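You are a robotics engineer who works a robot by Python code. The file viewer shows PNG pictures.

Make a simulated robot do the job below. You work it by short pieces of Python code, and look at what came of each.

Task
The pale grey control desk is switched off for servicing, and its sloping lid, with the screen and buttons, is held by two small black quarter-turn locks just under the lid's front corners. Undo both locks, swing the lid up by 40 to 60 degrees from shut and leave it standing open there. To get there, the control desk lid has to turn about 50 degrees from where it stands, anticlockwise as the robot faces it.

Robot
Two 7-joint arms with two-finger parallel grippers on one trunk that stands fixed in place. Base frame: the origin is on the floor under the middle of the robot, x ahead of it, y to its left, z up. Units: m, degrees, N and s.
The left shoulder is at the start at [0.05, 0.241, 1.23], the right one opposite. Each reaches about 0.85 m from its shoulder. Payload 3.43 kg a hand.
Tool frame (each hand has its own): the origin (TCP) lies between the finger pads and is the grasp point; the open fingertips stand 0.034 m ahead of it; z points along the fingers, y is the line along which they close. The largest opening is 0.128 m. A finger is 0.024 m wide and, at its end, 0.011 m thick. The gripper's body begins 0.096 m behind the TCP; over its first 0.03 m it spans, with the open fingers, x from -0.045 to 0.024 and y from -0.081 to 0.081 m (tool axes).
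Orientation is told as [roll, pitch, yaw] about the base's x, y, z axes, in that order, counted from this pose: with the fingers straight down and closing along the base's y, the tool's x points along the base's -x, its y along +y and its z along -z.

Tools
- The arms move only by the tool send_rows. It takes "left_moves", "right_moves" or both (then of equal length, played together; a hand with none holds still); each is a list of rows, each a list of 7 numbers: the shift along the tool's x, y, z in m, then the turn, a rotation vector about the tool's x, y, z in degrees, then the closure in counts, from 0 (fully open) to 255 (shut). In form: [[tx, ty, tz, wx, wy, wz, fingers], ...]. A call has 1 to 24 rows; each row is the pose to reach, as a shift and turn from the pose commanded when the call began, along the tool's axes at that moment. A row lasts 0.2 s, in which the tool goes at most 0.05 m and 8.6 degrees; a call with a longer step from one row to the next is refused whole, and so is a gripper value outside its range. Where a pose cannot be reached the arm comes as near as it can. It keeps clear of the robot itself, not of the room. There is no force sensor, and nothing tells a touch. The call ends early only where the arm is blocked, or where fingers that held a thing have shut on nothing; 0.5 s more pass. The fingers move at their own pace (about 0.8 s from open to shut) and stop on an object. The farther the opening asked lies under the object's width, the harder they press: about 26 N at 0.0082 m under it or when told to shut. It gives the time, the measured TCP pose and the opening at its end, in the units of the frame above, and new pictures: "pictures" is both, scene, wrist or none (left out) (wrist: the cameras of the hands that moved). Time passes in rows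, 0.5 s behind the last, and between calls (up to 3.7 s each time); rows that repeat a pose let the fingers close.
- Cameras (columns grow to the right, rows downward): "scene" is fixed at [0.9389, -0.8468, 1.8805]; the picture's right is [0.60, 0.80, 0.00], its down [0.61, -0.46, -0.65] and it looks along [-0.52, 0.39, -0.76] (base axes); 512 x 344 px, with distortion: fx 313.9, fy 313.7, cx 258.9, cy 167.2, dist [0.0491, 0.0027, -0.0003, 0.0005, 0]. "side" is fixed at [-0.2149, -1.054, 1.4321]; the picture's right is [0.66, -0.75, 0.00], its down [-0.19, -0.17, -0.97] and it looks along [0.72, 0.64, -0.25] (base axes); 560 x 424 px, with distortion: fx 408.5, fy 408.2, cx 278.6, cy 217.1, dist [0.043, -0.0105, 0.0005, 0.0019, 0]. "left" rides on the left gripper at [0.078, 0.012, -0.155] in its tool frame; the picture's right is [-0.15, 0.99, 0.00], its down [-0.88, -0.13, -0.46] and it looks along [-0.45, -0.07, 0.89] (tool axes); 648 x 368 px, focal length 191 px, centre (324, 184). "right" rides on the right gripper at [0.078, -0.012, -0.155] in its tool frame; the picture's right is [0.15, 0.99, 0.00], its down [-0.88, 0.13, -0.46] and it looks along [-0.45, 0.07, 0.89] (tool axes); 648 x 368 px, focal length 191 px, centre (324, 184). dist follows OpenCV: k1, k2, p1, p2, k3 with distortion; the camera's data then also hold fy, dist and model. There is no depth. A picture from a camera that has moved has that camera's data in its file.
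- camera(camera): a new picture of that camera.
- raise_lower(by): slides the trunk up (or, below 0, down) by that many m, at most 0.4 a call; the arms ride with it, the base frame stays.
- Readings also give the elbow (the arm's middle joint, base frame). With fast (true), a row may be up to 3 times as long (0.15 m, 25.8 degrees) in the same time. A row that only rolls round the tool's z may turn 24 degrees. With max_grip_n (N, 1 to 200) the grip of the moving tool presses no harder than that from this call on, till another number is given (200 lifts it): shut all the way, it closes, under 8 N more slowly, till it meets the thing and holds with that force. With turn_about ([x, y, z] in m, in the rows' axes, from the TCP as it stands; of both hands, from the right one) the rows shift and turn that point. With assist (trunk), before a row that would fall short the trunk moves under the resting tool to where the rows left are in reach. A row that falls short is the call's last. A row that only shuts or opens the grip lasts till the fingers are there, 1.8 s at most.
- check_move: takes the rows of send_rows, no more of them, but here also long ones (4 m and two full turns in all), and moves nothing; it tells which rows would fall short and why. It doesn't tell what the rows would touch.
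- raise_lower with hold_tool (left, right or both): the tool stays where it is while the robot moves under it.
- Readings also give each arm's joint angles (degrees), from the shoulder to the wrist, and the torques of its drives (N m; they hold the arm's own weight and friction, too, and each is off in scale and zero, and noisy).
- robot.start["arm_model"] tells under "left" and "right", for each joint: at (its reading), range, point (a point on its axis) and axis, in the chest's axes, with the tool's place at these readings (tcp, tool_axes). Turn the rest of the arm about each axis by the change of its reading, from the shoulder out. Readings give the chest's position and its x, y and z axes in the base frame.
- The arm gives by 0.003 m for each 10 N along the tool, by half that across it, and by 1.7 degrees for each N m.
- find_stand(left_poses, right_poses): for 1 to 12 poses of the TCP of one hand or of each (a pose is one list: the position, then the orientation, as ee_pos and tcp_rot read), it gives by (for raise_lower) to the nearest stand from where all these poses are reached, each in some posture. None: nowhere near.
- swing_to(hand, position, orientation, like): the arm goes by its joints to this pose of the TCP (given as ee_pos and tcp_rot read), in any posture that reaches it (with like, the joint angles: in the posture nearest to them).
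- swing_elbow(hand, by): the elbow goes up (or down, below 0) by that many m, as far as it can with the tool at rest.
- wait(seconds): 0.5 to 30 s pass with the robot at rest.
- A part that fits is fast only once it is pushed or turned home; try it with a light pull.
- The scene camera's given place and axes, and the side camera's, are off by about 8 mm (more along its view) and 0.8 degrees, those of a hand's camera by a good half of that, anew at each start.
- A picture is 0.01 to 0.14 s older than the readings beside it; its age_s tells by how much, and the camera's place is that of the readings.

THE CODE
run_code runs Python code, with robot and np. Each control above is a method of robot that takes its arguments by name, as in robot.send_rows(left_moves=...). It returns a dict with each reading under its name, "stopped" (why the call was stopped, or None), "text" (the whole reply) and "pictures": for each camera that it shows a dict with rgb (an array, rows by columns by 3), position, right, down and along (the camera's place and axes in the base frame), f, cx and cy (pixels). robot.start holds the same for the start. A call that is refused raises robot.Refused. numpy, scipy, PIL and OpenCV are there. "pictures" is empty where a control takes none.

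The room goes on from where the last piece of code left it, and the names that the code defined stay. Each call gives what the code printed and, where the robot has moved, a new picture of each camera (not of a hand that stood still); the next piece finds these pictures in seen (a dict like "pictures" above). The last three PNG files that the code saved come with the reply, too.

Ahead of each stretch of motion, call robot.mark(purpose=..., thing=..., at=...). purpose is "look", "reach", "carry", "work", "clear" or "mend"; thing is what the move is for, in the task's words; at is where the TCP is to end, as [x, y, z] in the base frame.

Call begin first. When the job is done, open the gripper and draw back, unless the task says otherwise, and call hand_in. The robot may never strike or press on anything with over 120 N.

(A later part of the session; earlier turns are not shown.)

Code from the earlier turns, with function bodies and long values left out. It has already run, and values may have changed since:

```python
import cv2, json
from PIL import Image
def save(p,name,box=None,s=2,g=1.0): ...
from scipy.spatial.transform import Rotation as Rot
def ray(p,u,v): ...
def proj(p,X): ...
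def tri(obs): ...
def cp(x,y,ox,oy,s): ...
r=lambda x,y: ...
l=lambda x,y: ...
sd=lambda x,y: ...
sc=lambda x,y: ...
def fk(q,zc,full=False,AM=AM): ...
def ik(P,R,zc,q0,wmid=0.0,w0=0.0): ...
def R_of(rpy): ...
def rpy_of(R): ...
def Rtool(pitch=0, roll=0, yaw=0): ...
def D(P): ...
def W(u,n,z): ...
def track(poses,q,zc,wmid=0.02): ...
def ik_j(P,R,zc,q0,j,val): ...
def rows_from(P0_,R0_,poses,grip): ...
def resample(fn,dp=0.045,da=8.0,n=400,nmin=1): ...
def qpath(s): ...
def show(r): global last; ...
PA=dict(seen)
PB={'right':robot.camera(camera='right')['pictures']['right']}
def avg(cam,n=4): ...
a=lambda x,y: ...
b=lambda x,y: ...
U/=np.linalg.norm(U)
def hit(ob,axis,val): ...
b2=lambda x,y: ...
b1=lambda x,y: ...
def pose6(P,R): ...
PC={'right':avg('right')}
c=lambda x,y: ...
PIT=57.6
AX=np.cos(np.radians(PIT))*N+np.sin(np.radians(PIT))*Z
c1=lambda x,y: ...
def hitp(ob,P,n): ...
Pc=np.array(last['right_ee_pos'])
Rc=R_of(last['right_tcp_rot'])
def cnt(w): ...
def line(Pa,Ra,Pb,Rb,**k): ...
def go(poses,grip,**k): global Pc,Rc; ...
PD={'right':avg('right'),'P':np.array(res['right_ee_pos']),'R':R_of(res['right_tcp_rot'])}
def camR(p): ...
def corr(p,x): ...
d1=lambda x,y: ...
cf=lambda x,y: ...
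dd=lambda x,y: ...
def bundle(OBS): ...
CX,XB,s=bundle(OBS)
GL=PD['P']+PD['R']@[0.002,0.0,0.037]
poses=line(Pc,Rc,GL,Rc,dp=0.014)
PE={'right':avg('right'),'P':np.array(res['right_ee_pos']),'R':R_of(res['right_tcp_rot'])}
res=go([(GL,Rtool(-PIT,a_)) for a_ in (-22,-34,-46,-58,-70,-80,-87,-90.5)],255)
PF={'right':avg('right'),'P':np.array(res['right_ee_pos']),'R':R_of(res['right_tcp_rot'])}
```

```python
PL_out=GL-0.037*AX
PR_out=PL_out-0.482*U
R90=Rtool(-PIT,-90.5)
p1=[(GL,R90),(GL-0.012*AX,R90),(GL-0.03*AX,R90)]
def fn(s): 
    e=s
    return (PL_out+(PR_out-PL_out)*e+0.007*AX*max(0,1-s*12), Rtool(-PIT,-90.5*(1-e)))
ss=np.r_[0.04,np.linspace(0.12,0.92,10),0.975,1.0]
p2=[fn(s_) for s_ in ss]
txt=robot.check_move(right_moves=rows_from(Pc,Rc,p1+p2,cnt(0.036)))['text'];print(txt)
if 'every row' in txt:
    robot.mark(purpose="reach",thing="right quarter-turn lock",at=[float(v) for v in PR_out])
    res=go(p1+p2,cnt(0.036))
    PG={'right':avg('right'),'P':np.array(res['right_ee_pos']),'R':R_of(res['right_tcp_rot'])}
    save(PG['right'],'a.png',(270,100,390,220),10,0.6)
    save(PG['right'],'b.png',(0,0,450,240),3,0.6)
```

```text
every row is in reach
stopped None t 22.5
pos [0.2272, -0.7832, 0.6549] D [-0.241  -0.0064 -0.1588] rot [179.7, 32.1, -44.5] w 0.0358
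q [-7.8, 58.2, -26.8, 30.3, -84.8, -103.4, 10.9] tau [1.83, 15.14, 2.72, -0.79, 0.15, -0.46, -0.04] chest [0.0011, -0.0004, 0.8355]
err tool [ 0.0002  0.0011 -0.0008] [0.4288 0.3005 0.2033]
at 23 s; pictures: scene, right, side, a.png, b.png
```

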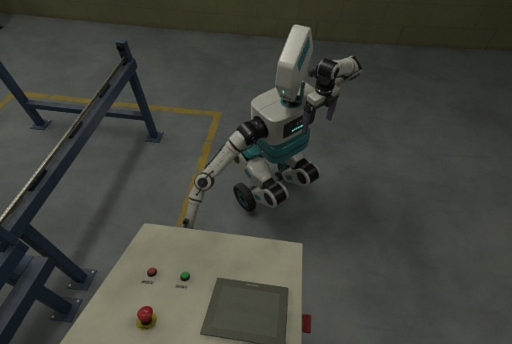

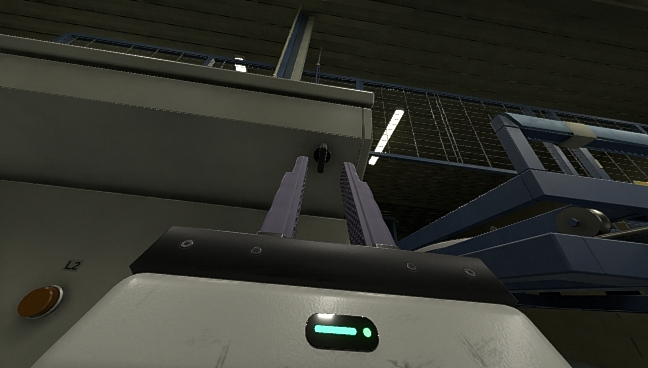

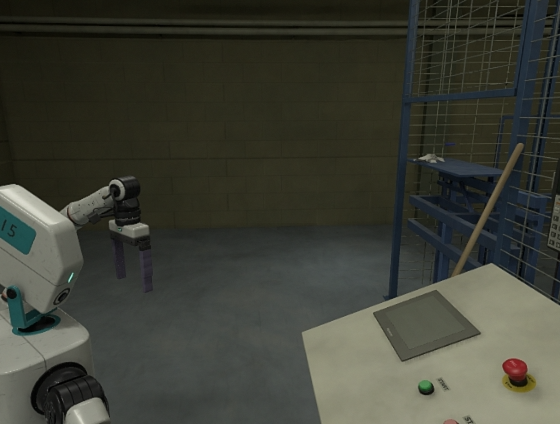

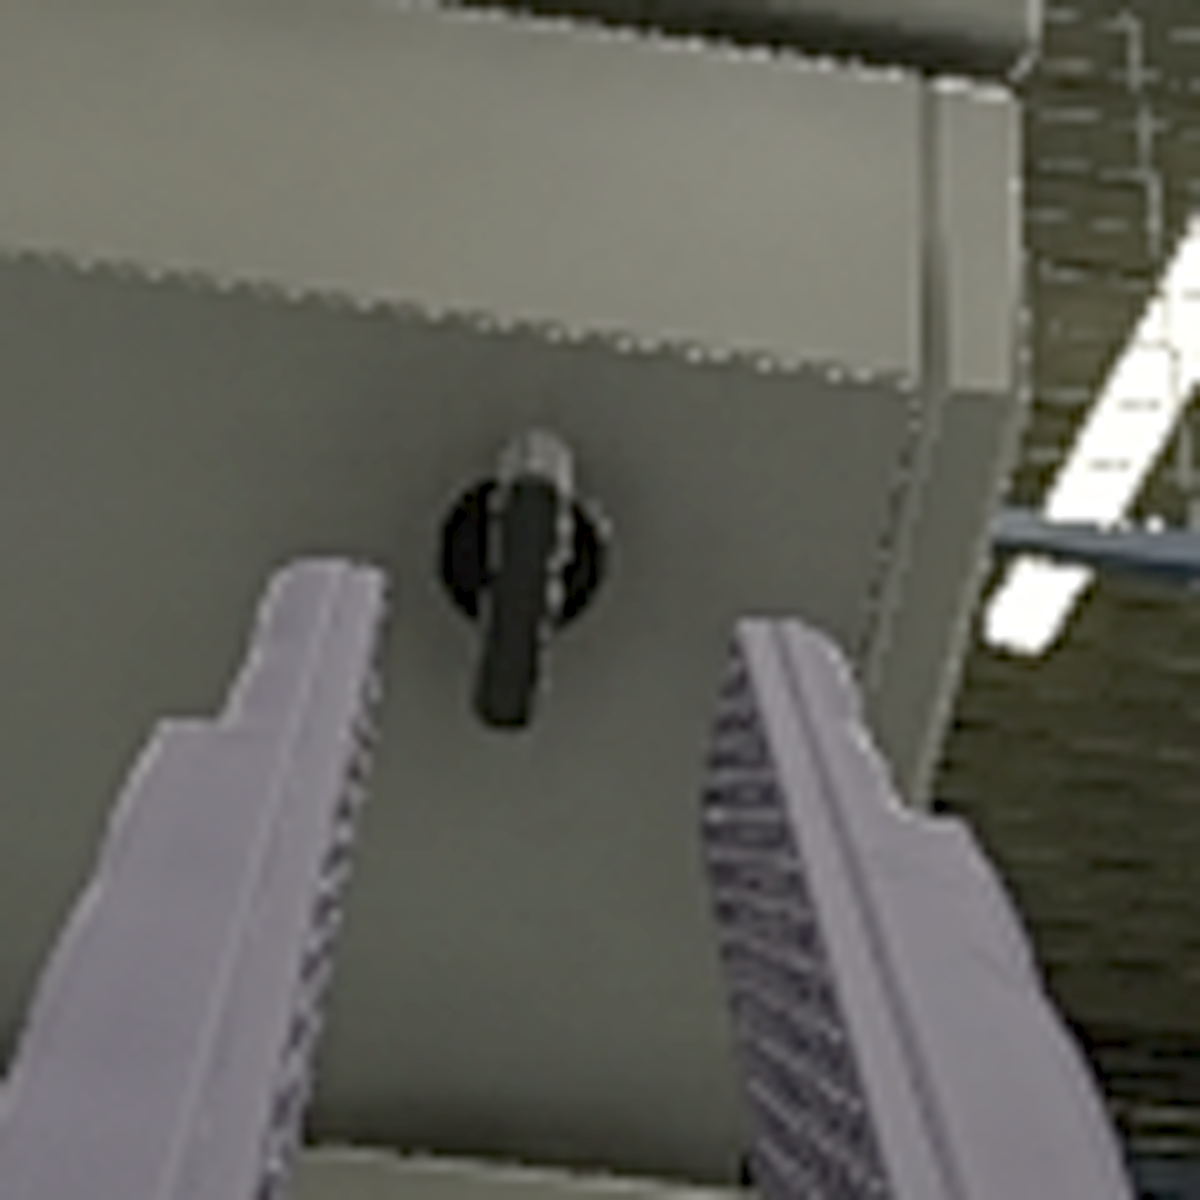

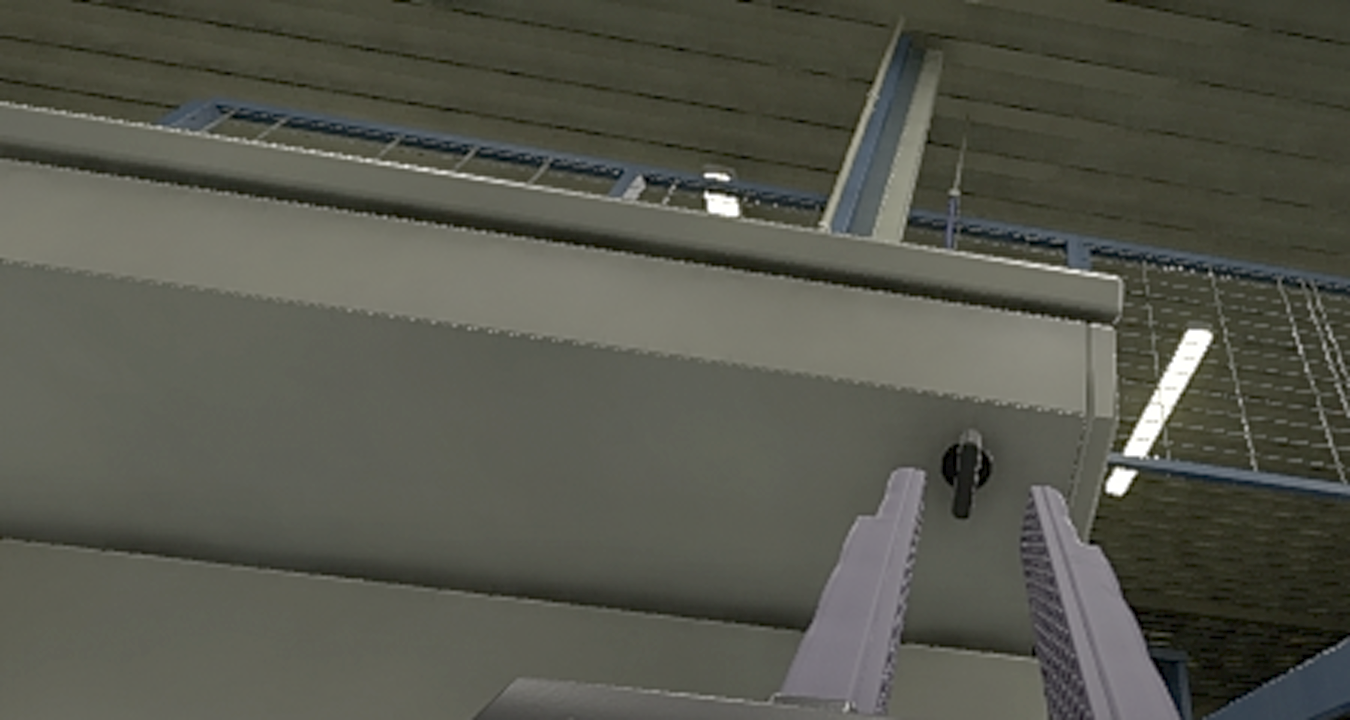

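```python
GR=Pc+Rc@[0.0010,-0.0018,0.037]
robot.mark(purpose="reach",thing="right quarter-turn lock",at=[float(v) for v in GR])
poses=line(Pc,Rc,GR,Rc,dp=0.014)
res=go(poses+[poses[-1]],[cnt(0.036)]*len(poses)+[255],pictures='wrist')
save(res['pictures']['right'],'a.png',(270,100,390,220),8,0.6)
if 0.006<res['right_gripper_width']<0.0095:
    robot.mark(purpose="work",thing="right quarter-turn lock",at=[float(v) for v in GR])
    res=go([(GR,Rtool(-PIT,a_)) for a_ in (-3.5,-7)],255)
    save(avg('right'),'b.png',(270,100,390,220),8,0.6)
```

```text
stopped None t 24.8
pos [0.2434, -0.7956, 0.6881] D [-0.2384  0.0139 -0.1256] rot [-180.0, 32.1, -44.6] w 0.0079
q [-11.4, 63.6, -24.9, 37.8, -81.9, -101.0, 7.1] tau [1.99, 15.78, 3.13, -1.2, 0.21, -0.42, -0.06] chest [0.0011, -0.0003, 0.8355]
err tool [-0.0001  0.0003  0.0011] [0.0754 0.3    0.1195]
stopped None t 25.7
pos [0.2436, -0.7956, 0.688] D [-0.2382  0.014  -0.1257] rot [176.5, 32.0, -51.3] w 0.0102
q [-11.7, 63.8, -24.9, 38.3, -81.6, -101.0, 1.1] tau [2.64, 15.42, 2.83, -1.76, 0.14, -0.44, -0.84] chest [0.001, -0.0003, 0.8356]
err tool [-0.0003  0.0001  0.0011] [-0.0118  0.2295  1.4413]
at 26 s; pictures: scene, right, side, a.png, b.png
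```

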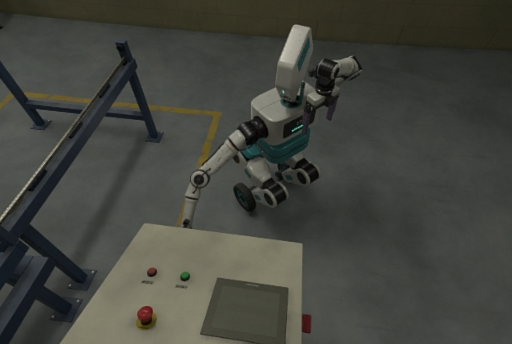

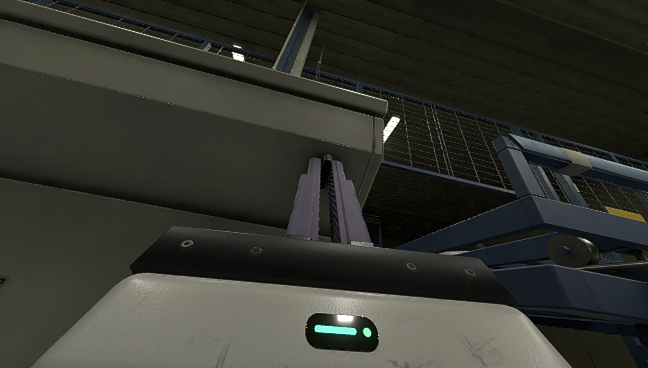

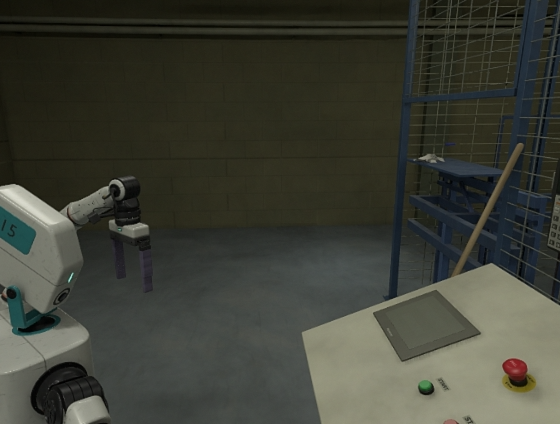

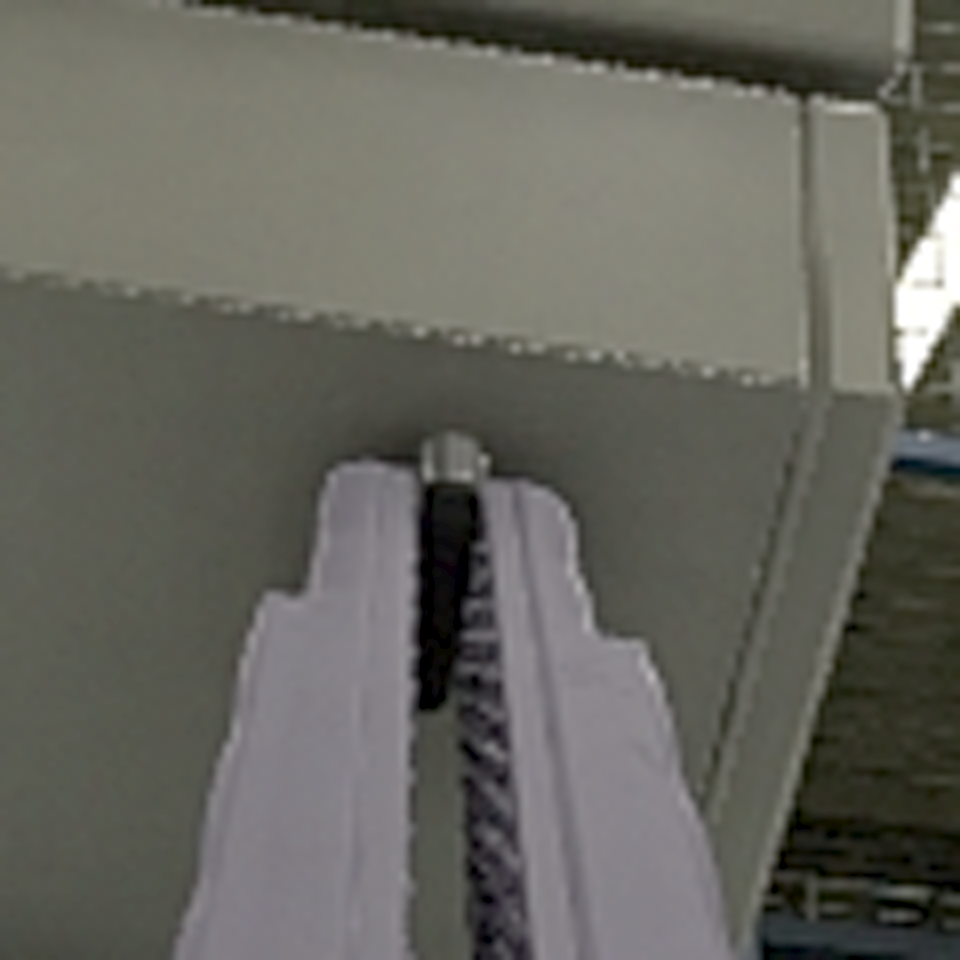

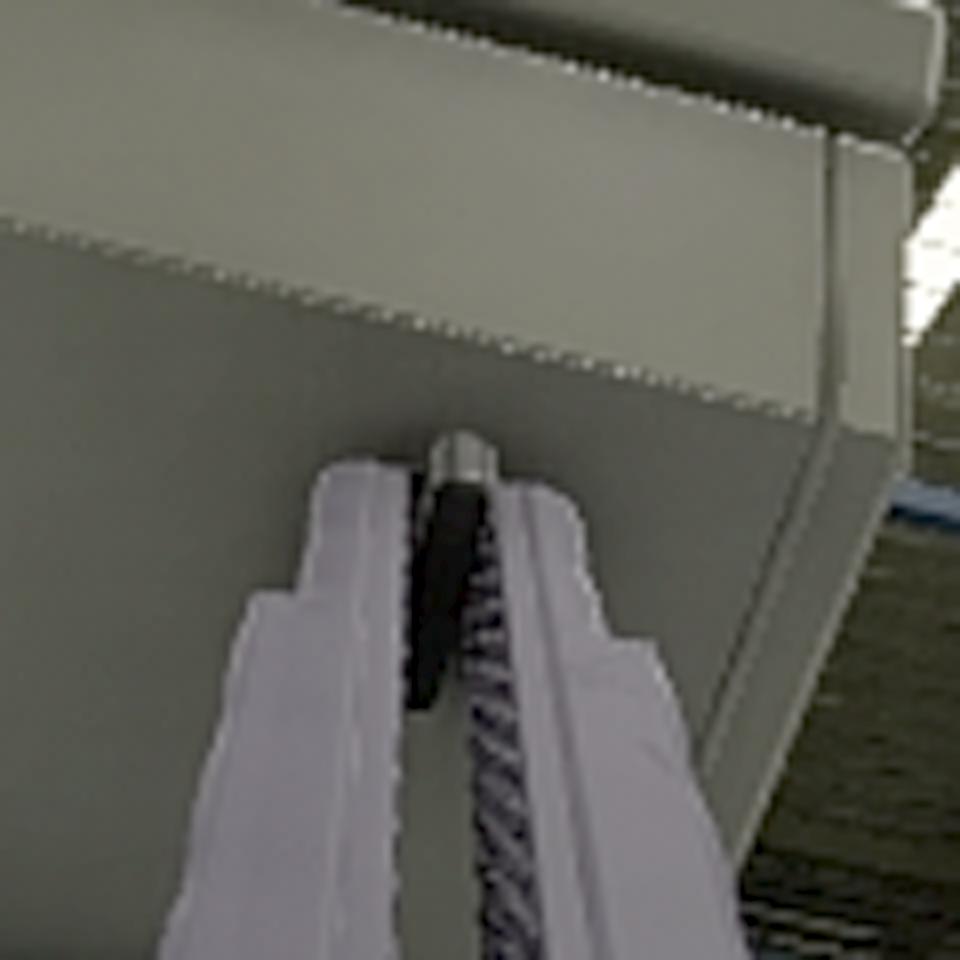

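```python
res=go([(GR,Rtool(-PIT,a_)) for a_ in (0,5,10)],255)
if res['right_gripper_width']<0.0088 and abs(res['right_joint torques'][6])<0.5:
    res=go([(GR,Rtool(-PIT,a_)) for a_ in (21,33,45,57,69,80,87,90.5)],255)
PH={'right':avg('right'),'P':np.array(res['right_ee_pos']),'R':R_of(res['right_tcp_rot'])}
save(PH['right'],'a.png',(240,80,390,220),8,0.6)
```

```text
stopped None t 26.7
pos [0.2437, -0.7957, 0.6879] D [-0.2382  0.0142 -0.1258] rot [-174.2, 31.5, -33.7] w 0.0079
q [-10.8, 63.4, -24.9, 37.3, -82.3, -100.9, 16.5] tau [2.88, 15.23, 2.51, -1.06, -0.05, 0.21, 0.34] chest [0.001, -0.0003, 0.8356]
err tool [-0.0004  0.0002  0.0011] [ 0.0924  0.4149 -0.6019]
stopped None t 28.5
pos [0.2443, -0.7946, 0.6885] D [-0.237   0.0138 -0.1252] rot [-147.9, 0.3, 45.3] w 0.0079
q [-11.4, 63.1, -23.5, 37.4, -83.5, -100.7, 97.0] tau [2.98, 15.12, 2.95, -1.02, 0.53, 0.36, 0.28] chest [0.0011, -0.0001, 0.8355]
err tool [-0.001  -0.0002  0.0014] [ 0.2989 -0.2771 -0.6252]
at 28 s; pictures: scene, right, side, a.png
```

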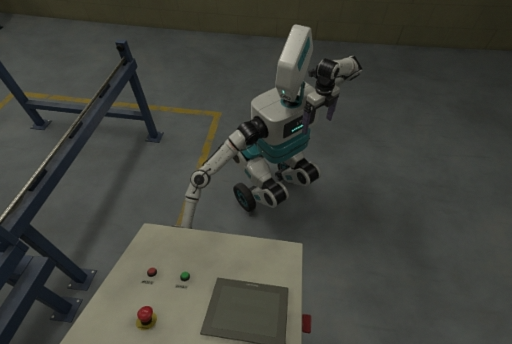

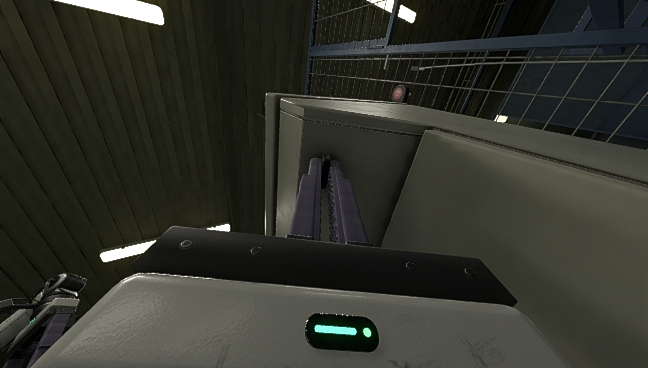

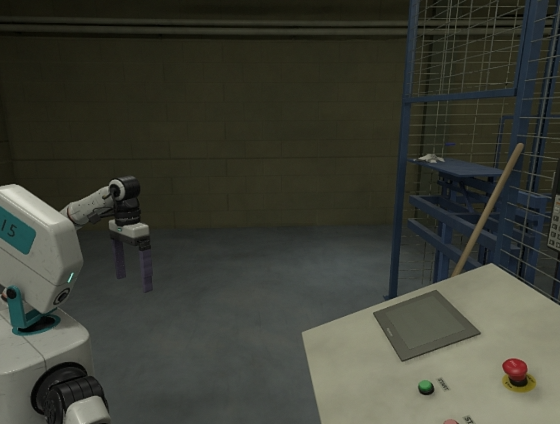

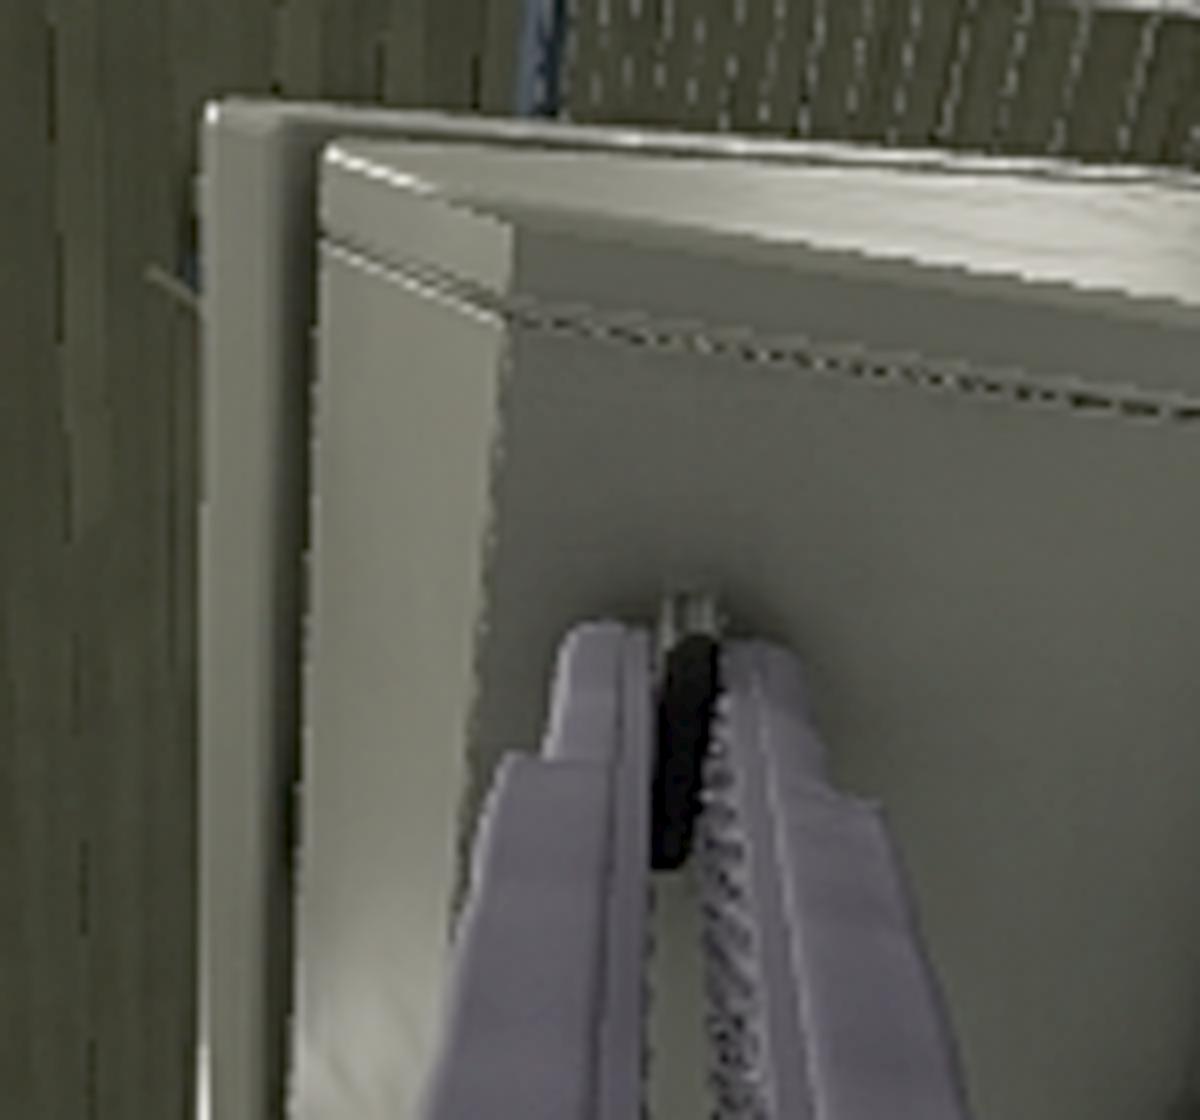

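```python
import matplotlib; matplotlib.use('Agg')
```

```text
Traceback (most recent call last):
  File "code27", line 2, in <module>
    import matplotlib; matplotlib.use('Agg')
    ^^^^^^^^^^^^^^^^^
ModuleNotFoundError: No module named 'matplotlib'
at 28 s; pictures: none, as the robot has not moved
```

```python
from scipy.ndimage import map_coordinates
def profile(p,us,zs,n0=0.014):
    p=corr(p,CX);g=p['rgb'].astype(float).mean(2);out=[]
    for z_ in zs:
        px=np.array([proj(p,W(u_,n0,z_)) for u_ in us])
        out.append(map_coordinates(g,[px[:,1],px[:,0]],order=1,mode='nearest').mean())
    return np.array(out),D(p['position'])
views={'A':(PA,np.linspace(.15,.27,40)),'B':(PB,np.linspace(.15,.27,40)),'C':(PC,np.linspace(-.29,-.2,40)),'D':(PD,np.linspace(.1,.27,40)),'E':(PE,np.linspace(.1,.27,40)),'G':(PG,np.linspace(-.27,-.1,40)),'F':(PF,np.linspace(.25,.28,20)),'H':(PH,np.linspace(-.28,-.25,20))}
zs=np.arange(0.05,-0.09,-0.00025)
img=np.full((len(zs)*2,180*len(views)+60,3),255,np.uint8)
for j,(k,(Q,us)) in enumerate(views.items()):
    pr,cpos=profile(Q['right'],us,zs);print(k,cpos,'slope',(cpos[2]+0.02)/(cpos[1]-0.014))
    x0=60+180*j
    img[:,x0:x0+50]=np.repeat((255*(pr/255)**.6).astype(np.uint8),2)[:,None,None]
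    cv2.polylines(img,[np.c_[x0+52+pr*0.7,np.arange(len(zs))*2].astype(np.int32)],False,(255,0,0),1)
    cv2.putText(img,k,(x0+60,20),0,0.7,(0,0,255),2)
    g=np.gradient(pr);pk=[(round(float(zs[i]),4),round(float(g[i]),1)) for i in range(4,len(zs)-4) if abs(g[i])>0.55 and abs(g[i])==np.abs(g[i-4:i+5]).max()];print('   ',pk)
for z_ in np.arange(0.04,-0.09,-0.01):
    y=int((0.05-z_)/0.00025*2);cv2.putText(img,'%d'%round(z_*1000),(5,y+5),0,0.5,(0,0,0),1);img[y,45:60]=0
Image.fromarray(img).save('a.png')
save(seen['side'],'b.png',(280,220,560,424),4,0.8)
```

```text
A [ 0.2457 -0.2885  0.2281] slope -0.820242564214526
    [(-0.0133, -4.0), (-0.025, 1.3), (-0.0275, -0.6), (-0.0625, -2.2)]
B [ 0.2444 -0.2884  0.0906] slope -0.36573302514687916
    [(-0.004, -4.5), (-0.006, -4.1), (-0.019, -5.4), (-0.0223, 7.6), (-0.0735, -2.9), (-0.0803, -1.6), (-0.0843, -1.6)]
C [ 0.2446 -0.2884 -0.1665] slope 0.48445372225481986
    [(0.0005, 1.0), (-0.0085, 1.1), (-0.0113, 1.2), (-0.0613, -0.8), (-0.0638, -0.7), (-0.0668, -0.6), (-0.0695, -0.6), (-0.0733, -0.8), (-0.0795, -0.8), (-0.0833, -0.8)]
D [ 0.2536 -0.152  -0.2474] slope 1.3697794324177859
    [(0.0447, -0.7), (0.0402, -0.9), (0.0335, 1.1), (0.03, -0.7), (0.0212, 7.0), (0.0182, -6.1), (-0.0028, -0.8), (-0.0073, -1.8), (-0.0178, 5.8), (-0.0763, -2.4)]
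E [ 0.2533 -0.1344 -0.2142] slope 1.3086452395923311
    [(0.0473, -1.0), (0.043, -1.1), (0.038, 1.3), (0.034, -0.8), (0.0217, 7.7), (0.0185, -6.7), (-0.002, -0.7), (-0.0068, -1.7), (-0.017, 6.0), (-0.02, -0.8), (-0.0735, -2.4), (-0.0758, -2.2)]
G [-0.2301 -0.1536 -0.2451] slope 1.3433335734253347
    [(0.0478, -1.1), (0.0435, -1.2), (0.0372, 2.5), (0.0337, -0.7), (0.0235, 4.8), (0.0205, -4.8), (-0.0013, -1.0), (-0.0053, -1.9), (-0.0158, 5.5), (-0.0728, -2.6)]
F [ 0.3206 -0.0551 -0.2635] slope 3.5242294162363543
    [(0.046, -0.7), (0.0145, -0.9), (0.0062, -0.6), (-0.0165, 4.1), (-0.075, 0.9), (-0.0795, -8.2)]
H [-0.3165 -0.0796 -0.2477] slope 2.431249902738645
    [(0.0212, -0.7), (0.0135, -1.2), (-0.004, 3.5), (-0.0675, -2.9), (-0.0705, -1.3)]
at 28 s; pictures: a.png, b.png
```

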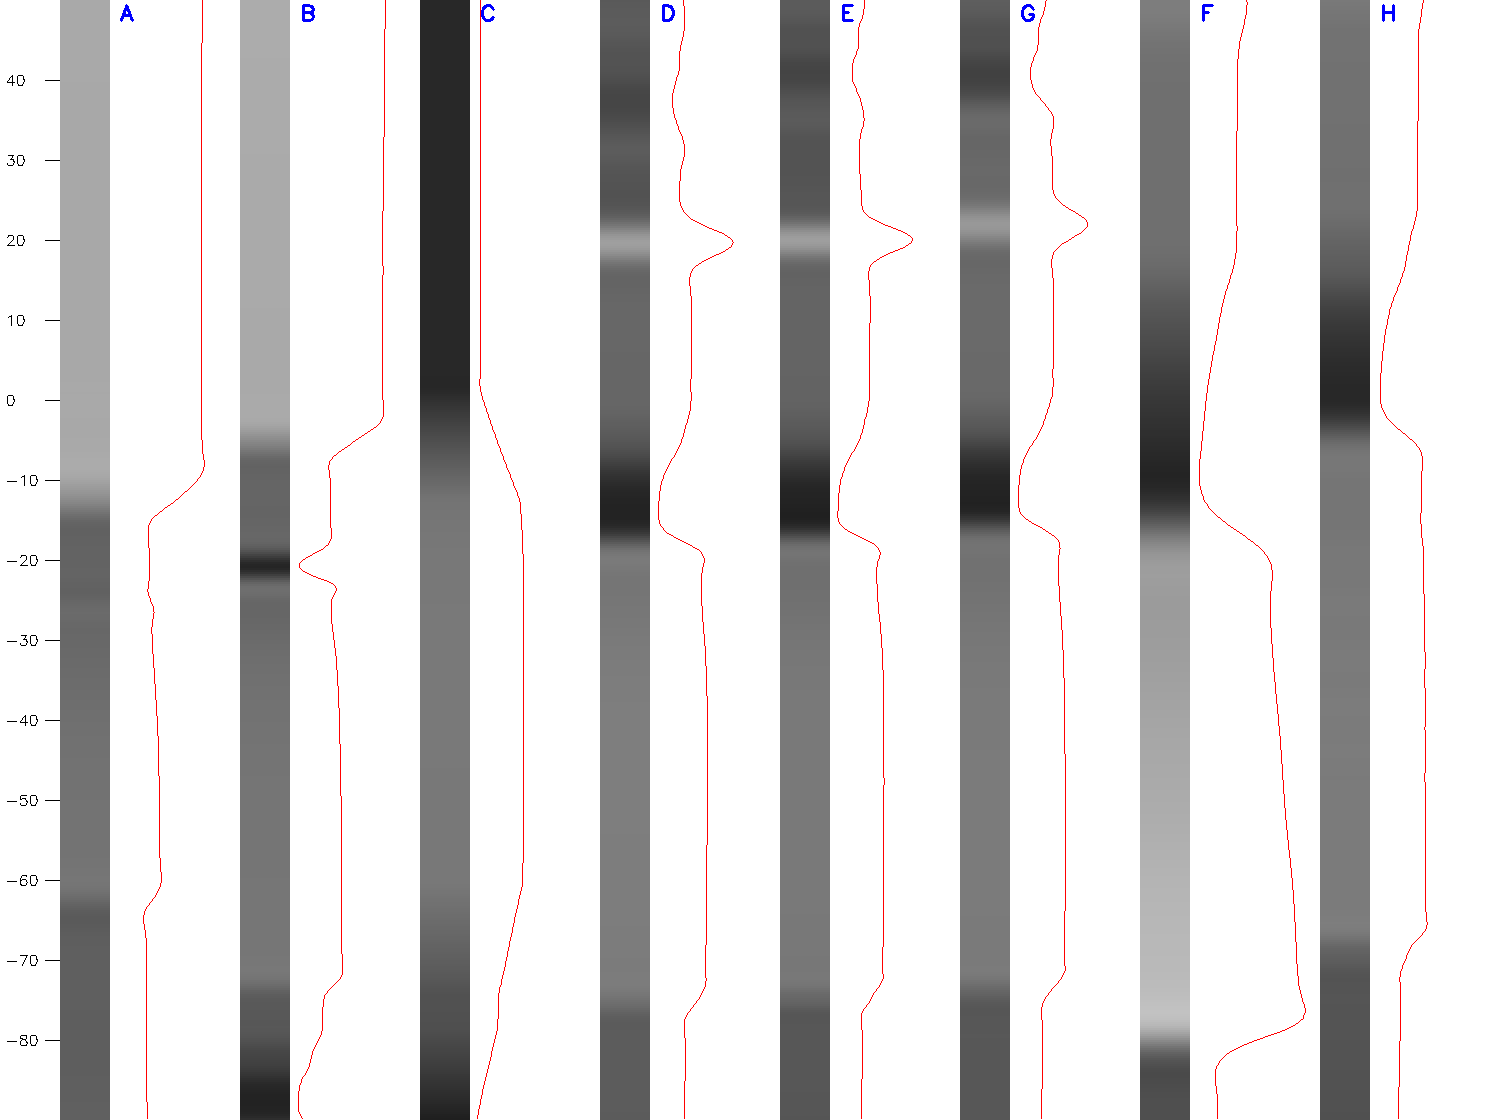

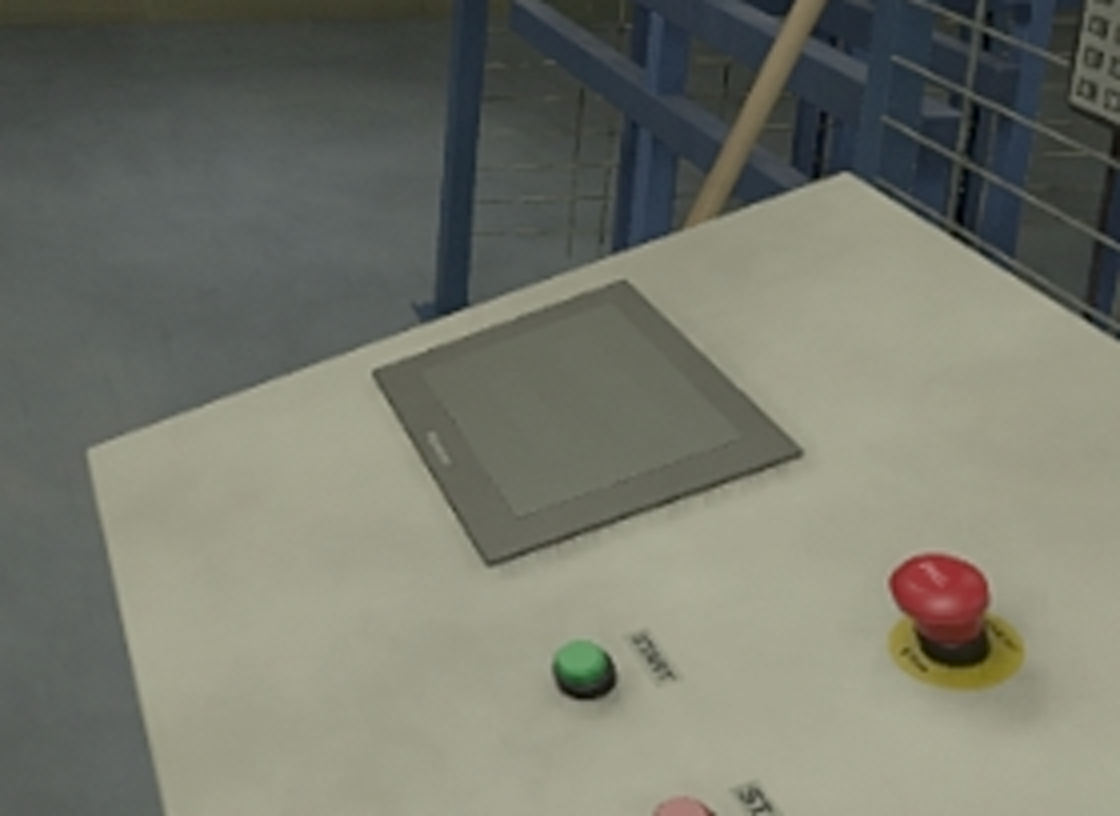

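```python
UG=-0.08;OPEN=0.038;RISE=0.18
HINGE=np.array([0.533,0.185]);EDGE=np.array([0.005,-0.0166])
def lidpt(p,th,H=None):
    H=HINGE if H is None else H
    t=np.radians(th);d=np.array(p)-H
    return H+np.array([d[0]*np.cos(t)+d[1]*np.sin(t),-d[0]*np.sin(t)+d[1]*np.cos(t)])
def liftpose(th,eng,pitch=None,H=None):
    if pitch is None: pitch=np.logaddexp(0,(th-24)/4)*4
    R=Rtool(pitch,90);e=lidpt(EDGE,th,H)
    # tool +y is down here: the lower pad lies at +OPEN/2
    return W(UG,*e)-R@[0,OPEN/2,0.034-eng],R
print(Rtool(0,90))
Pout=W(UG,-0.075,-0.012-RISE)
from scipy.interpolate import CubicSpline
A0=GR-0.03*AX
def fn(s):
    B=[A0,A0-0.05*AX,Pout-0.06*U,Pout]
    P=(1-s)**3*B[0]+3*s*(1-s)**2*B[1]+3*s*s*(1-s)*B[2]+s**3*B[3]
    e=s*s*(3-2*s)
    return P,Rtool(-PIT*(1-e),90.5-0.5*e)
p1=[(GR,Rc),(GR-0.012*AX,Rc),(A0,Rc)]+[fn(s_) for s_ in np.linspace(0,1,12)[1:]]
for P,R in p1: print(D(P),D(P+R@[0,0,.034]))
dn=np.array([0,0,RISE])
p2=[(P-dn,R) for P,R in [liftpose(th,0.006+0.016*min(1,th/20)) for th in (0,10,20,30,40,50,58)]]
print(robot.check_move(right_moves=rows_from(Pc,Rc,p1+p2,cnt(OPEN)))['text'])
for q,e in track(p1+p2,np.array(last['right_joint angles']),0.8355): print(q.round(0),round(e,3),D(fk(q,0.8355,True)[2][3]))
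```

```text
[[-0.7039 -0.      0.7103]
 [-0.7103 -0.     -0.7039]
 [ 0.     -1.      0.    ]]
[-0.2381  0.0132 -0.1265] [-0.2381  0.0314 -0.0978]
[-0.2381  0.0068 -0.1366] [-0.2381  0.025  -0.1079]
[-0.2381 -0.0029 -0.1518] [-0.2381  0.0154 -0.1231]
[-0.2357 -0.0106 -0.1623] [-0.2357  0.0083 -0.134 ]
[-0.2291 -0.0189 -0.1707] [-0.2291  0.0017 -0.1437]
[-0.2189 -0.0276 -0.1774] [-0.2189 -0.0045 -0.1525]
[-0.2057 -0.0364 -0.1825] [-0.2057 -0.0104 -0.1605]
[-0.1901 -0.0449 -0.1863] [-0.1901 -0.0163 -0.1679]
[-0.1726 -0.0529 -0.1889] [-0.1726 -0.022  -0.1746]
[-0.154  -0.0601 -0.1906] [-0.154  -0.0276 -0.1805]
[-0.1348 -0.0662 -0.1915] [-0.1348 -0.0327 -0.1853]
[-0.1157 -0.0709 -0.1919] [-0.1157 -0.037  -0.1889]
[-0.0972 -0.0739 -0.192 ] [-0.0972 -0.0399 -0.1912]
[-0.08  -0.075 -0.192] [-0.08  -0.041 -0.192]
right hand would fall short: row 21 (row 21: the arm is stretched; short by 0.017 m and 2.0 degrees; the last pose is in reach with the trunk moved by 0.1 m; with assist the robot looks for a place from which the rows are in reach)
[ -12.   63.  -23.   38.  -83. -100.   98.] 0.0 [-0.1821 -0.3308 -0.1258]
[ -11.   62.  -24.   36.  -84. -101.   98.] 0.0 [-0.1794 -0.3335 -0.1327]
[ -10.   59.  -24.   34.  -85. -103.   99.] 0.0 [-0.1741 -0.3373 -0.1435]
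[ -13.   59.  -24.   37.  -84. -103.   98.] 0.001 [-0.1803 -0.3437 -0.1428]
[ -22.   62.  -23.   47.  -81. -104.   93.] 0.001 [-0.1988 -0.352  -0.1268]
[ -32.   66.  -21.   60.  -75. -104.   87.] 0.001 [-0.2167 -0.3549 -0.0999]
[ -43.   72.  -20.   72.  -68. -106.   83.] 0.001 [-0.2265 -0.3473 -0.0652]
[ -54.   81.  -20.   84.  -58. -109.   81.] 0.002 [-0.2192 -0.3224 -0.0252]
[ -57.   93.  -29.   95.  -45. -114.   84.] 0.002 [-0.188  -0.2841  0.0116]
[ -55.  102.  -36.  105.  -37. -115.   87.] 0.001 [-0.1596 -0.2617  0.0389]
[ -52.  108.  -41.  113.  -33. -113.   87.] 0.001 [-0.1371 -0.2495  0.0621]
[ -50.  113.  -43.  120.  -30. -110.   87.] 0.0 [-0.1196 -0.2434  0.0815]
[ -48.  116.  -43.  124.  -27. -108.   86.] 0.0 [-0.1083 -0.2411  0.095 ]
[ -47.  117.  -41.  126.  -26. -107.   83.] 0.0 [-0.105  -0.2408  0.0993]
[-43. 122. -42. 120. -22. -97.  86.] 0.0 [-0.0916 -0.2425  0.1225]
[-29. 140. -57. 134. -21. -93.  95.] 0.001 [-0.0452 -0.281   0.2163]
[ 21. 147. -68. 138. -22. -60.  68.] 0.008 [-0.167  -0.4415  0.2585]
[ 51. 147. -52. 131.  29. -36.  10.] 0.009 [-0.2405 -0.5188  0.19  ]
[ 45. 142. -30. 108.  81. -44. -38.] 0.005 [-0.2306 -0.4833  0.2019]
[ 21. 138.  -6.  70. 105. -61. -66.] 0.004 [-0.1711 -0.4119  0.2438]
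[-20. 145.  13.   8. 125. -80. -96.] 1.681 [-0.0292 -0.3168  0.2566]
at 28 s; pictures: scene, side
```

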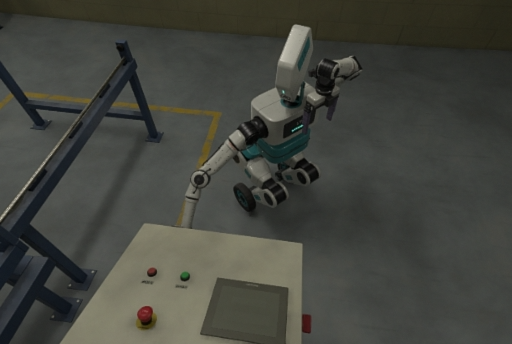

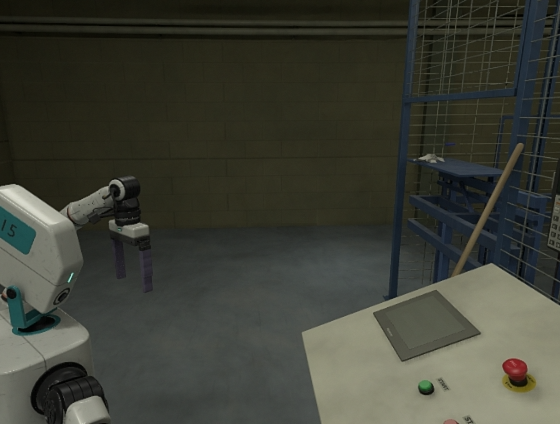

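```python
def plan(ug,rise):
    global UG,RISE,Pout
    UG,RISE=ug,rise
    Pout=W(UG,-0.062,-0.012-RISE)
    def fn(s):
        B=[A0,A0-0.03*AX,Pout-(UG+0.238)*0.35*U,Pout]
        P=(1-s)**3*B[0]+3*s*(1-s)**2*B[1]+3*s*s*(1-s)*B[2]+s**3*B[3]
        e=0.5*s+0.5*s*s*(3-2*s)
        return P,Rtool(-PIT*(1-e),90.5-0.5*e)
    p1=[(GR,Rc),(GR-0.012*AX,Rc),(A0,Rc)]+[fn(s_) for s_ in np.linspace(0,1,10)[1:]]
    p2=[(P-[0,0,RISE],R) for P,R in [liftpose(th,0.006+0.016*min(1,th/20)) for th in (0,5,10,15,20,25,30,35,40,45,50,56)]]
    return p1,p2
for ug,rise in ((-0.18,0.22),(0.16,0.22)):
    p1,p2=plan(ug,rise)
    print(ug,rise,robot.check_move(right_moves=rows_from(Pc,Rc,p1+p2,cnt(OPEN)))['text'])
    for q,e in track(p1+p2,np.array(last['right_joint angles']),0.8355,wmid=0.04)[3:]: print(q.round(0),round(e,3),D(fk(q,0.8355,True)[2][3]))
```

```text
-0.18 0.22 every row is in reach
[ -19.   62.  -22.   44.  -82. -102.   95.] 0.002 [-0.1945 -0.348  -0.1286]
[ -30.   65.  -20.   55.  -77. -102.   90.] 0.002 [-0.2138 -0.3547 -0.1052]
[ -41.   70.  -18.   65.  -71. -102.   87.] 0.001 [-0.2268 -0.3539 -0.0761]
[ -53.   76.  -17.   76.  -63. -103.   85.] 0.002 [-0.2295 -0.3418 -0.0435]
[ -61.   85.  -21.   85.  -51. -107.   87.] 0.002 [-0.2119 -0.3106 -0.0101]
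[ -61.   95.  -31.   93.  -41. -109.   91.] 0.002 [-0.1844 -0.2808  0.0139]
[ -59.  101.  -38.  100.  -36. -108.   94.] 0.001 [-0.1637 -0.2643  0.0321]
[ -56.  105.  -43.  105.  -34. -105.   96.] 0.0 [-0.148  -0.2545  0.0479]
[ -54.  109.  -47.  108.  -32. -103.   96.] 0.0 [-0.1364 -0.249   0.0615]
[-50. 112. -48. 105. -30. -96.  99.] 0.0 [-0.125  -0.2455  0.0778]
[-45. 121. -59. 113. -28. -99. 104.] 0.001 [-0.0977 -0.2432  0.1173]
[-40. 129. -67. 120. -28. -99. 109.] 0.001 [-0.0721 -0.2502  0.157 ]
[-35. 138. -75. 124. -30. -96. 115.] 0.001 [-0.046  -0.266   0.1964]
[-30. 147. -81. 126. -34. -90. 120.] 0.001 [-0.0203 -0.2919  0.235 ]
[ 78. 147. -85. 126.  -2. -24.  11.] 0.114 [-0.2825 -0.5563  0.075 ]
[ 74. 147. -72. 123.  33. -24. -16.] 0.009 [-0.2783 -0.5531  0.0969]
[ 64. 147. -60. 115.  64. -25. -36.] 0.004 [-0.2648 -0.5417  0.1411]
[ 60. 142. -47. 104.  86. -37. -56.] 0.003 [-0.2621 -0.5101  0.1503]
[ 51. 136. -34.  89.  97. -49. -68.] 0.002 [-0.2484 -0.4689  0.1704]
[ 35. 133. -19.  70. 106. -58. -78.] 0.002 [-0.216  -0.4253  0.2024]
[  2. 135.  -1.  29. 122. -72. -97.] 0.01 [-0.1273 -0.3513  0.2412]
0.16 0.22 every row is in reach
[ -20.   62.  -22.   46.  -82. -102.   93.] 0.002 [-0.1955 -0.3477 -0.1268]
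[ -30.   66.  -20.   60.  -77. -103.   85.] 0.002 [-0.2131 -0.3513 -0.1021]
[ -37.   70.  -20.   75.  -73. -103.   76.] 0.001 [-0.2211 -0.3465 -0.0779]
[ -40.   74.  -20.   88.  -69. -102.   66.] 0.001 [-0.2212 -0.3378 -0.0614]
[-38.  75. -21.  99. -66. -98.  55.] 0.001 [-0.2184 -0.3333 -0.0599]
[-31.  72. -22. 108. -63. -92.  43.] 0.001 [-0.2135 -0.336  -0.0778]
[-21.  65. -25. 114. -59. -87.  29.] 0.001 [-0.1997 -0.3412 -0.1126]
[-11.  58. -28. 116. -54. -84.  16.] 0.001 [-0.1718 -0.3438 -0.1528]
[ -1.  50. -31. 115. -50. -84.   6.] 0.001 [-0.1338 -0.3431 -0.1865]
[  2.  52. -29. 111. -46. -79.   5.] 0.0 [-0.1297 -0.3289 -0.1772]
[  3.  55. -26. 120. -41. -83.  -1.] 0.0 [-0.1364 -0.3206 -0.1636]
[  5.  57. -22. 127. -35. -87.  -8.] 0.0 [-0.1376 -0.31   -0.1507]
[ 10.  59. -19. 131. -28. -90. -15.] 0.001 [-0.1328 -0.2969 -0.1387]
[ 17.  60. -16. 134. -20. -94. -22.] 0.001 [-0.1207 -0.281  -0.1271]
[ 28.  59. -14. 134. -10. -98. -31.] 0.001 [-0.0983 -0.2616 -0.1145]
[  43.   56.  -14.  130.   -2. -104.  -41.] 0.001 [-0.0648 -0.2391 -0.0948]
[  59.   52.  -16.  122.    4. -109.  -50.] 0.001 [-0.0269 -0.2191 -0.0631]
[  73.   48.  -19.  111.    7. -113.  -57.] 0.001 [ 0.0075 -0.2067 -0.0208]
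[  87.   43.  -22.   96.    7. -114.  -64.] 0.001 [ 0.0361 -0.2039  0.0285]
[ 100.   38.  -26.   77.    6. -111.  -69.] 0.001 [ 0.0599 -0.2124  0.0846]
[ 119.   29.  -30.   42.    2. -101.  -75.] 0.004 [ 0.0839 -0.25    0.1727]
at 28 s; pictures: scene, side
```

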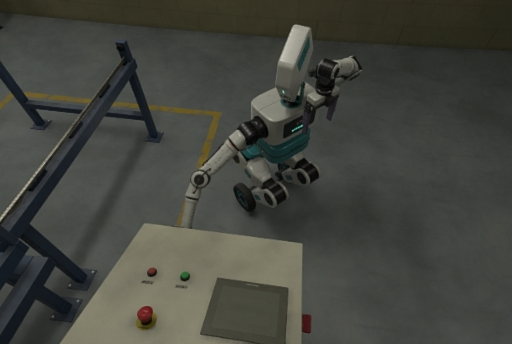

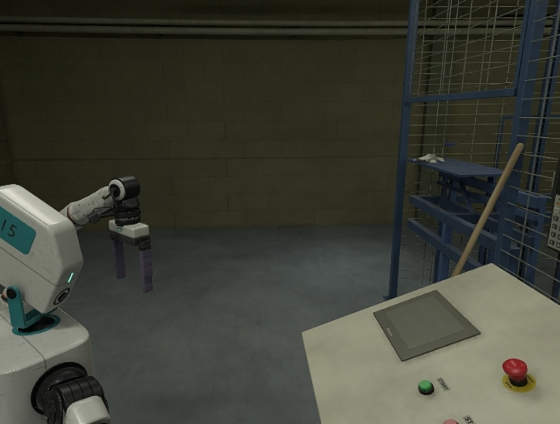

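```python
def liftpose(th,eng,pitch=None,H=None):
    if pitch is None: pitch=0.8*np.logaddexp(0,(th-24)/4)*4
    R=Rtool(pitch,90);e=lidpt(EDGE,th,H)
    return W(UG,*e)-R@[0,OPEN/2,0.034-eng],R
for ug,rise in ((0.06,0.2),(0.13,0.2)):
    p1,p2=plan(ug,rise)
    print(ug,rise,robot.check_move(right_moves=rows_from(Pc,Rc,p1+p2,cnt(OPEN)))['text'])
    for q,e in track(p1+p2,np.array(last['right_joint angles']),0.8355,wmid=0.04)[9:]: print(q.round(0),round(e,3),D(fk(q,0.8355,True)[2][3]))
```

```text
0.06 0.2 every row is in reach
[-44.  87. -18. 117. -48. -99.  50.] 0.001 [-0.2011 -0.2987 -0.0088]
[-35.  81. -18. 122. -45. -93.  38.] 0.001 [-0.2075 -0.3109 -0.0346]
[-24.  74. -20. 124. -42. -88.  25.] 0.001 [-0.2046 -0.3213 -0.071 ]
[-22.  77. -17. 120. -37. -83.  26.] 0.0 [-0.2006 -0.3106 -0.0567]
[-21.  93. -21. 129. -26. -91.  34.] 0.002 [-0.1851 -0.2814  0.0231]
[-12. 106. -28. 135. -16. -93.  39.] 0.002 [-0.1697 -0.2787  0.0916]
[ -2. 116. -31. 140.  -7. -90.  41.] 0.001 [-0.1653 -0.2983  0.1458]
[  7. 124. -31. 142.   3. -83.  39.] 0.001 [-0.1687 -0.332   0.1876]
[ 16. 131. -29. 141.  15. -74.  35.] 0.001 [-0.1758 -0.3726  0.2164]
[ 22. 137. -24. 136.  30. -64.  26.] 0.001 [-0.1797 -0.4085  0.2344]
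[ 24. 141. -18. 128.  46. -55.  13.] 0.001 [-0.1767 -0.4303  0.2466]
[ 23. 142. -11. 116.  63. -52.  -4.] 0.002 [-0.1702 -0.4319  0.2528]
[ 18. 141.  -4. 102.  78. -54. -21.] 0.002 [-0.158  -0.4159  0.2562]
[ 10. 141.   5.  85.  89. -59. -37.] 0.002 [-0.133  -0.3922  0.2627]
[ -5. 144.  16.  57. 101. -65. -56.] 0.003 [-0.0771 -0.3573  0.2715]
0.13 0.2 every row is in reach
[-28.  73. -21. 117. -55. -91.  34.] 0.001 [-0.2095 -0.3283 -0.0731]
[-17.  65. -24. 120. -50. -87.  20.] 0.001 [-0.1925 -0.3341 -0.1148]
[ -6.  57. -28. 121. -46. -86.   8.] 0.001 [-0.1627 -0.335  -0.1537]
[ -3.  59. -25. 117. -41. -81.   8.] 0.0 [-0.159  -0.3224 -0.1439]
[ -3.  63. -21. 125. -36. -85.   3.] 0.001 [-0.1664 -0.3135 -0.124 ]
[ -2.  67. -17. 131. -29. -89.  -2.] 0.001 [-0.1696 -0.3033 -0.1041]
[  2.  70. -12. 136. -20. -91.  -8.] 0.001 [-0.1686 -0.2926 -0.0861]
[ 10.  72.  -8. 137. -11. -94. -15.] 0.001 [-0.162  -0.2811 -0.0725]
[ 23.  71.  -8. 137.  -1. -97. -24.] 0.001 [-0.1448 -0.2662 -0.0657]
[  41.   67.  -11.  132.    7. -102.  -35.] 0.002 [-0.1124 -0.2454 -0.0593]
[  59.   61.  -15.  124.   12. -107.  -46.] 0.001 [-0.0717 -0.2241 -0.0403]
[  75.   56.  -20.  113.   13. -110.  -55.] 0.001 [-0.0332 -0.2095 -0.0072]
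[  89.   50.  -24.   99.   12. -111.  -62.] 0.001 [-0.0006 -0.2045  0.0351]
[ 101.   44.  -29.   82.   10. -109.  -69.] 0.001 [ 0.027  -0.2099  0.0843]
[ 118.   35.  -33.   53.    7. -101.  -75.] 0.002 [ 0.0562 -0.2371  0.1578]
at 28 s; pictures: scene, side
```

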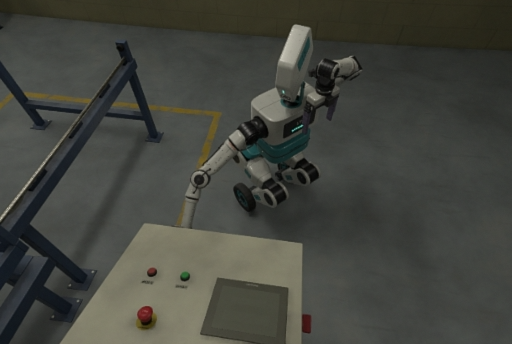

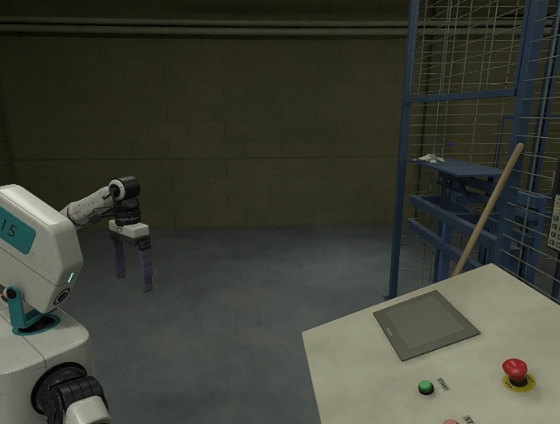

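```python
UG,RISE=0.15,0.21
Pout=W(UG,-0.062,-0.008-RISE)
def fn(s):
    B=[A0,A0-0.05*AX,Pout-0.12*U,Pout]
    P=(1-s)**3*B[0]+3*s*(1-s)**2*B[1]+3*s*s*(1-s)*B[2]+s**3*B[3]
    e=s*s*(3-2*s)*0.5+0.5*s**1.5
    return P,Rtool(-PIT*(1-e),90.5-0.5*e)
p1=[(GR,Rc),(GR-0.012*AX,Rc),(A0,Rc)]+[fn(s_) for s_ in (0.13,0.25,0.35,0.44,0.53,0.62,0.71,0.8,0.88,0.95,1.0)]
print([(round(float(np.linalg.norm(b_[0]-a_[0])),3),round(float(np.degrees(Rot.from_matrix(a_[1].T@b_[1]).magnitude())),1)) for a_,b_ in zip(p1,p1[1:])])
p2=[(P-[0,0,RISE],R) for P,R in [liftpose(th,0.006+0.016*min(1,th/20)) for th in (0,8,16,24,32,40,48,55)]]
txt=robot.check_move(right_moves=rows_from(Pc,Rc,p1+p2,cnt(OPEN)))['text'];print(txt)
if 'every row' in txt:
    robot.mark(purpose="reach",thing="control desk lid",at=[float(v) for v in Pout+[0,0,RISE]])
    res=go(p1,cnt(OPEN))
    PI={'right':avg('right',2),'P':np.array(res['right_ee_pos']),'R':R_of(res['right_tcp_rot'])}
    save(PI['right'],'a.png',None,2,0.6)
    if not res['stopped'] and np.linalg.norm(PI['P']-Pout)<0.004:
        res=robot.raise_lower(by=RISE);show(res);Pc=Pc+[0,0,RISE]
        PJ={'right':avg('right'),'P':np.array(res['right_ee_pos']),'R':R_of(res['right_tcp_rot'])}
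        print(D(Pc))
        save(PJ['right'],'b.png',(240,90,420,250),7,0.7)
```

```text
[(0.012, 0.0), (0.018, 0.0), (0.023, 2.7), (0.035, 5.4), (0.039, 6.0), (0.041, 6.1), (0.045, 6.6), (0.047, 6.7), (0.047, 6.6), (0.045, 6.2), (0.038, 5.0), (0.03, 3.8), (0.019, 2.3)]
every row is in reach
stopped None t 32.1
pos [0.4647, -0.4676, 0.5949] D [ 0.1504 -0.0598 -0.2188] rot [-90.2, 0.0, 45.2] w 0.0378
q [-1.8, 52.7, -30.3, 117.7, -48.3, -85.0, 5.5] tau [7.68, 7.21, 4.19, 3.56, -1.02, -0.11, -0.06] chest [0.0006, 0.0002, 0.8356]
err tool [-0.0004  0.0008  0.0022] [ 0.2     0.0587 -0.0001]
stopped None t 35.1
pos [0.4645, -0.4685, 0.8043] D [ 0.1496 -0.0593 -0.0094] rot [-90.2, 0.1, 45.4] w 0.0378
q [-1.9, 53.1, -30.6, 117.7, -48.2, -85.0, 6.1] tau [8.0, 7.93, 4.74, 3.59, -0.89, -0.25, -0.06] chest [-0.0001, 0.0005, 1.0451]
[ 0.15  -0.062 -0.008]
at 35 s; pictures: scene, right, left, side, a.png, b.png
```

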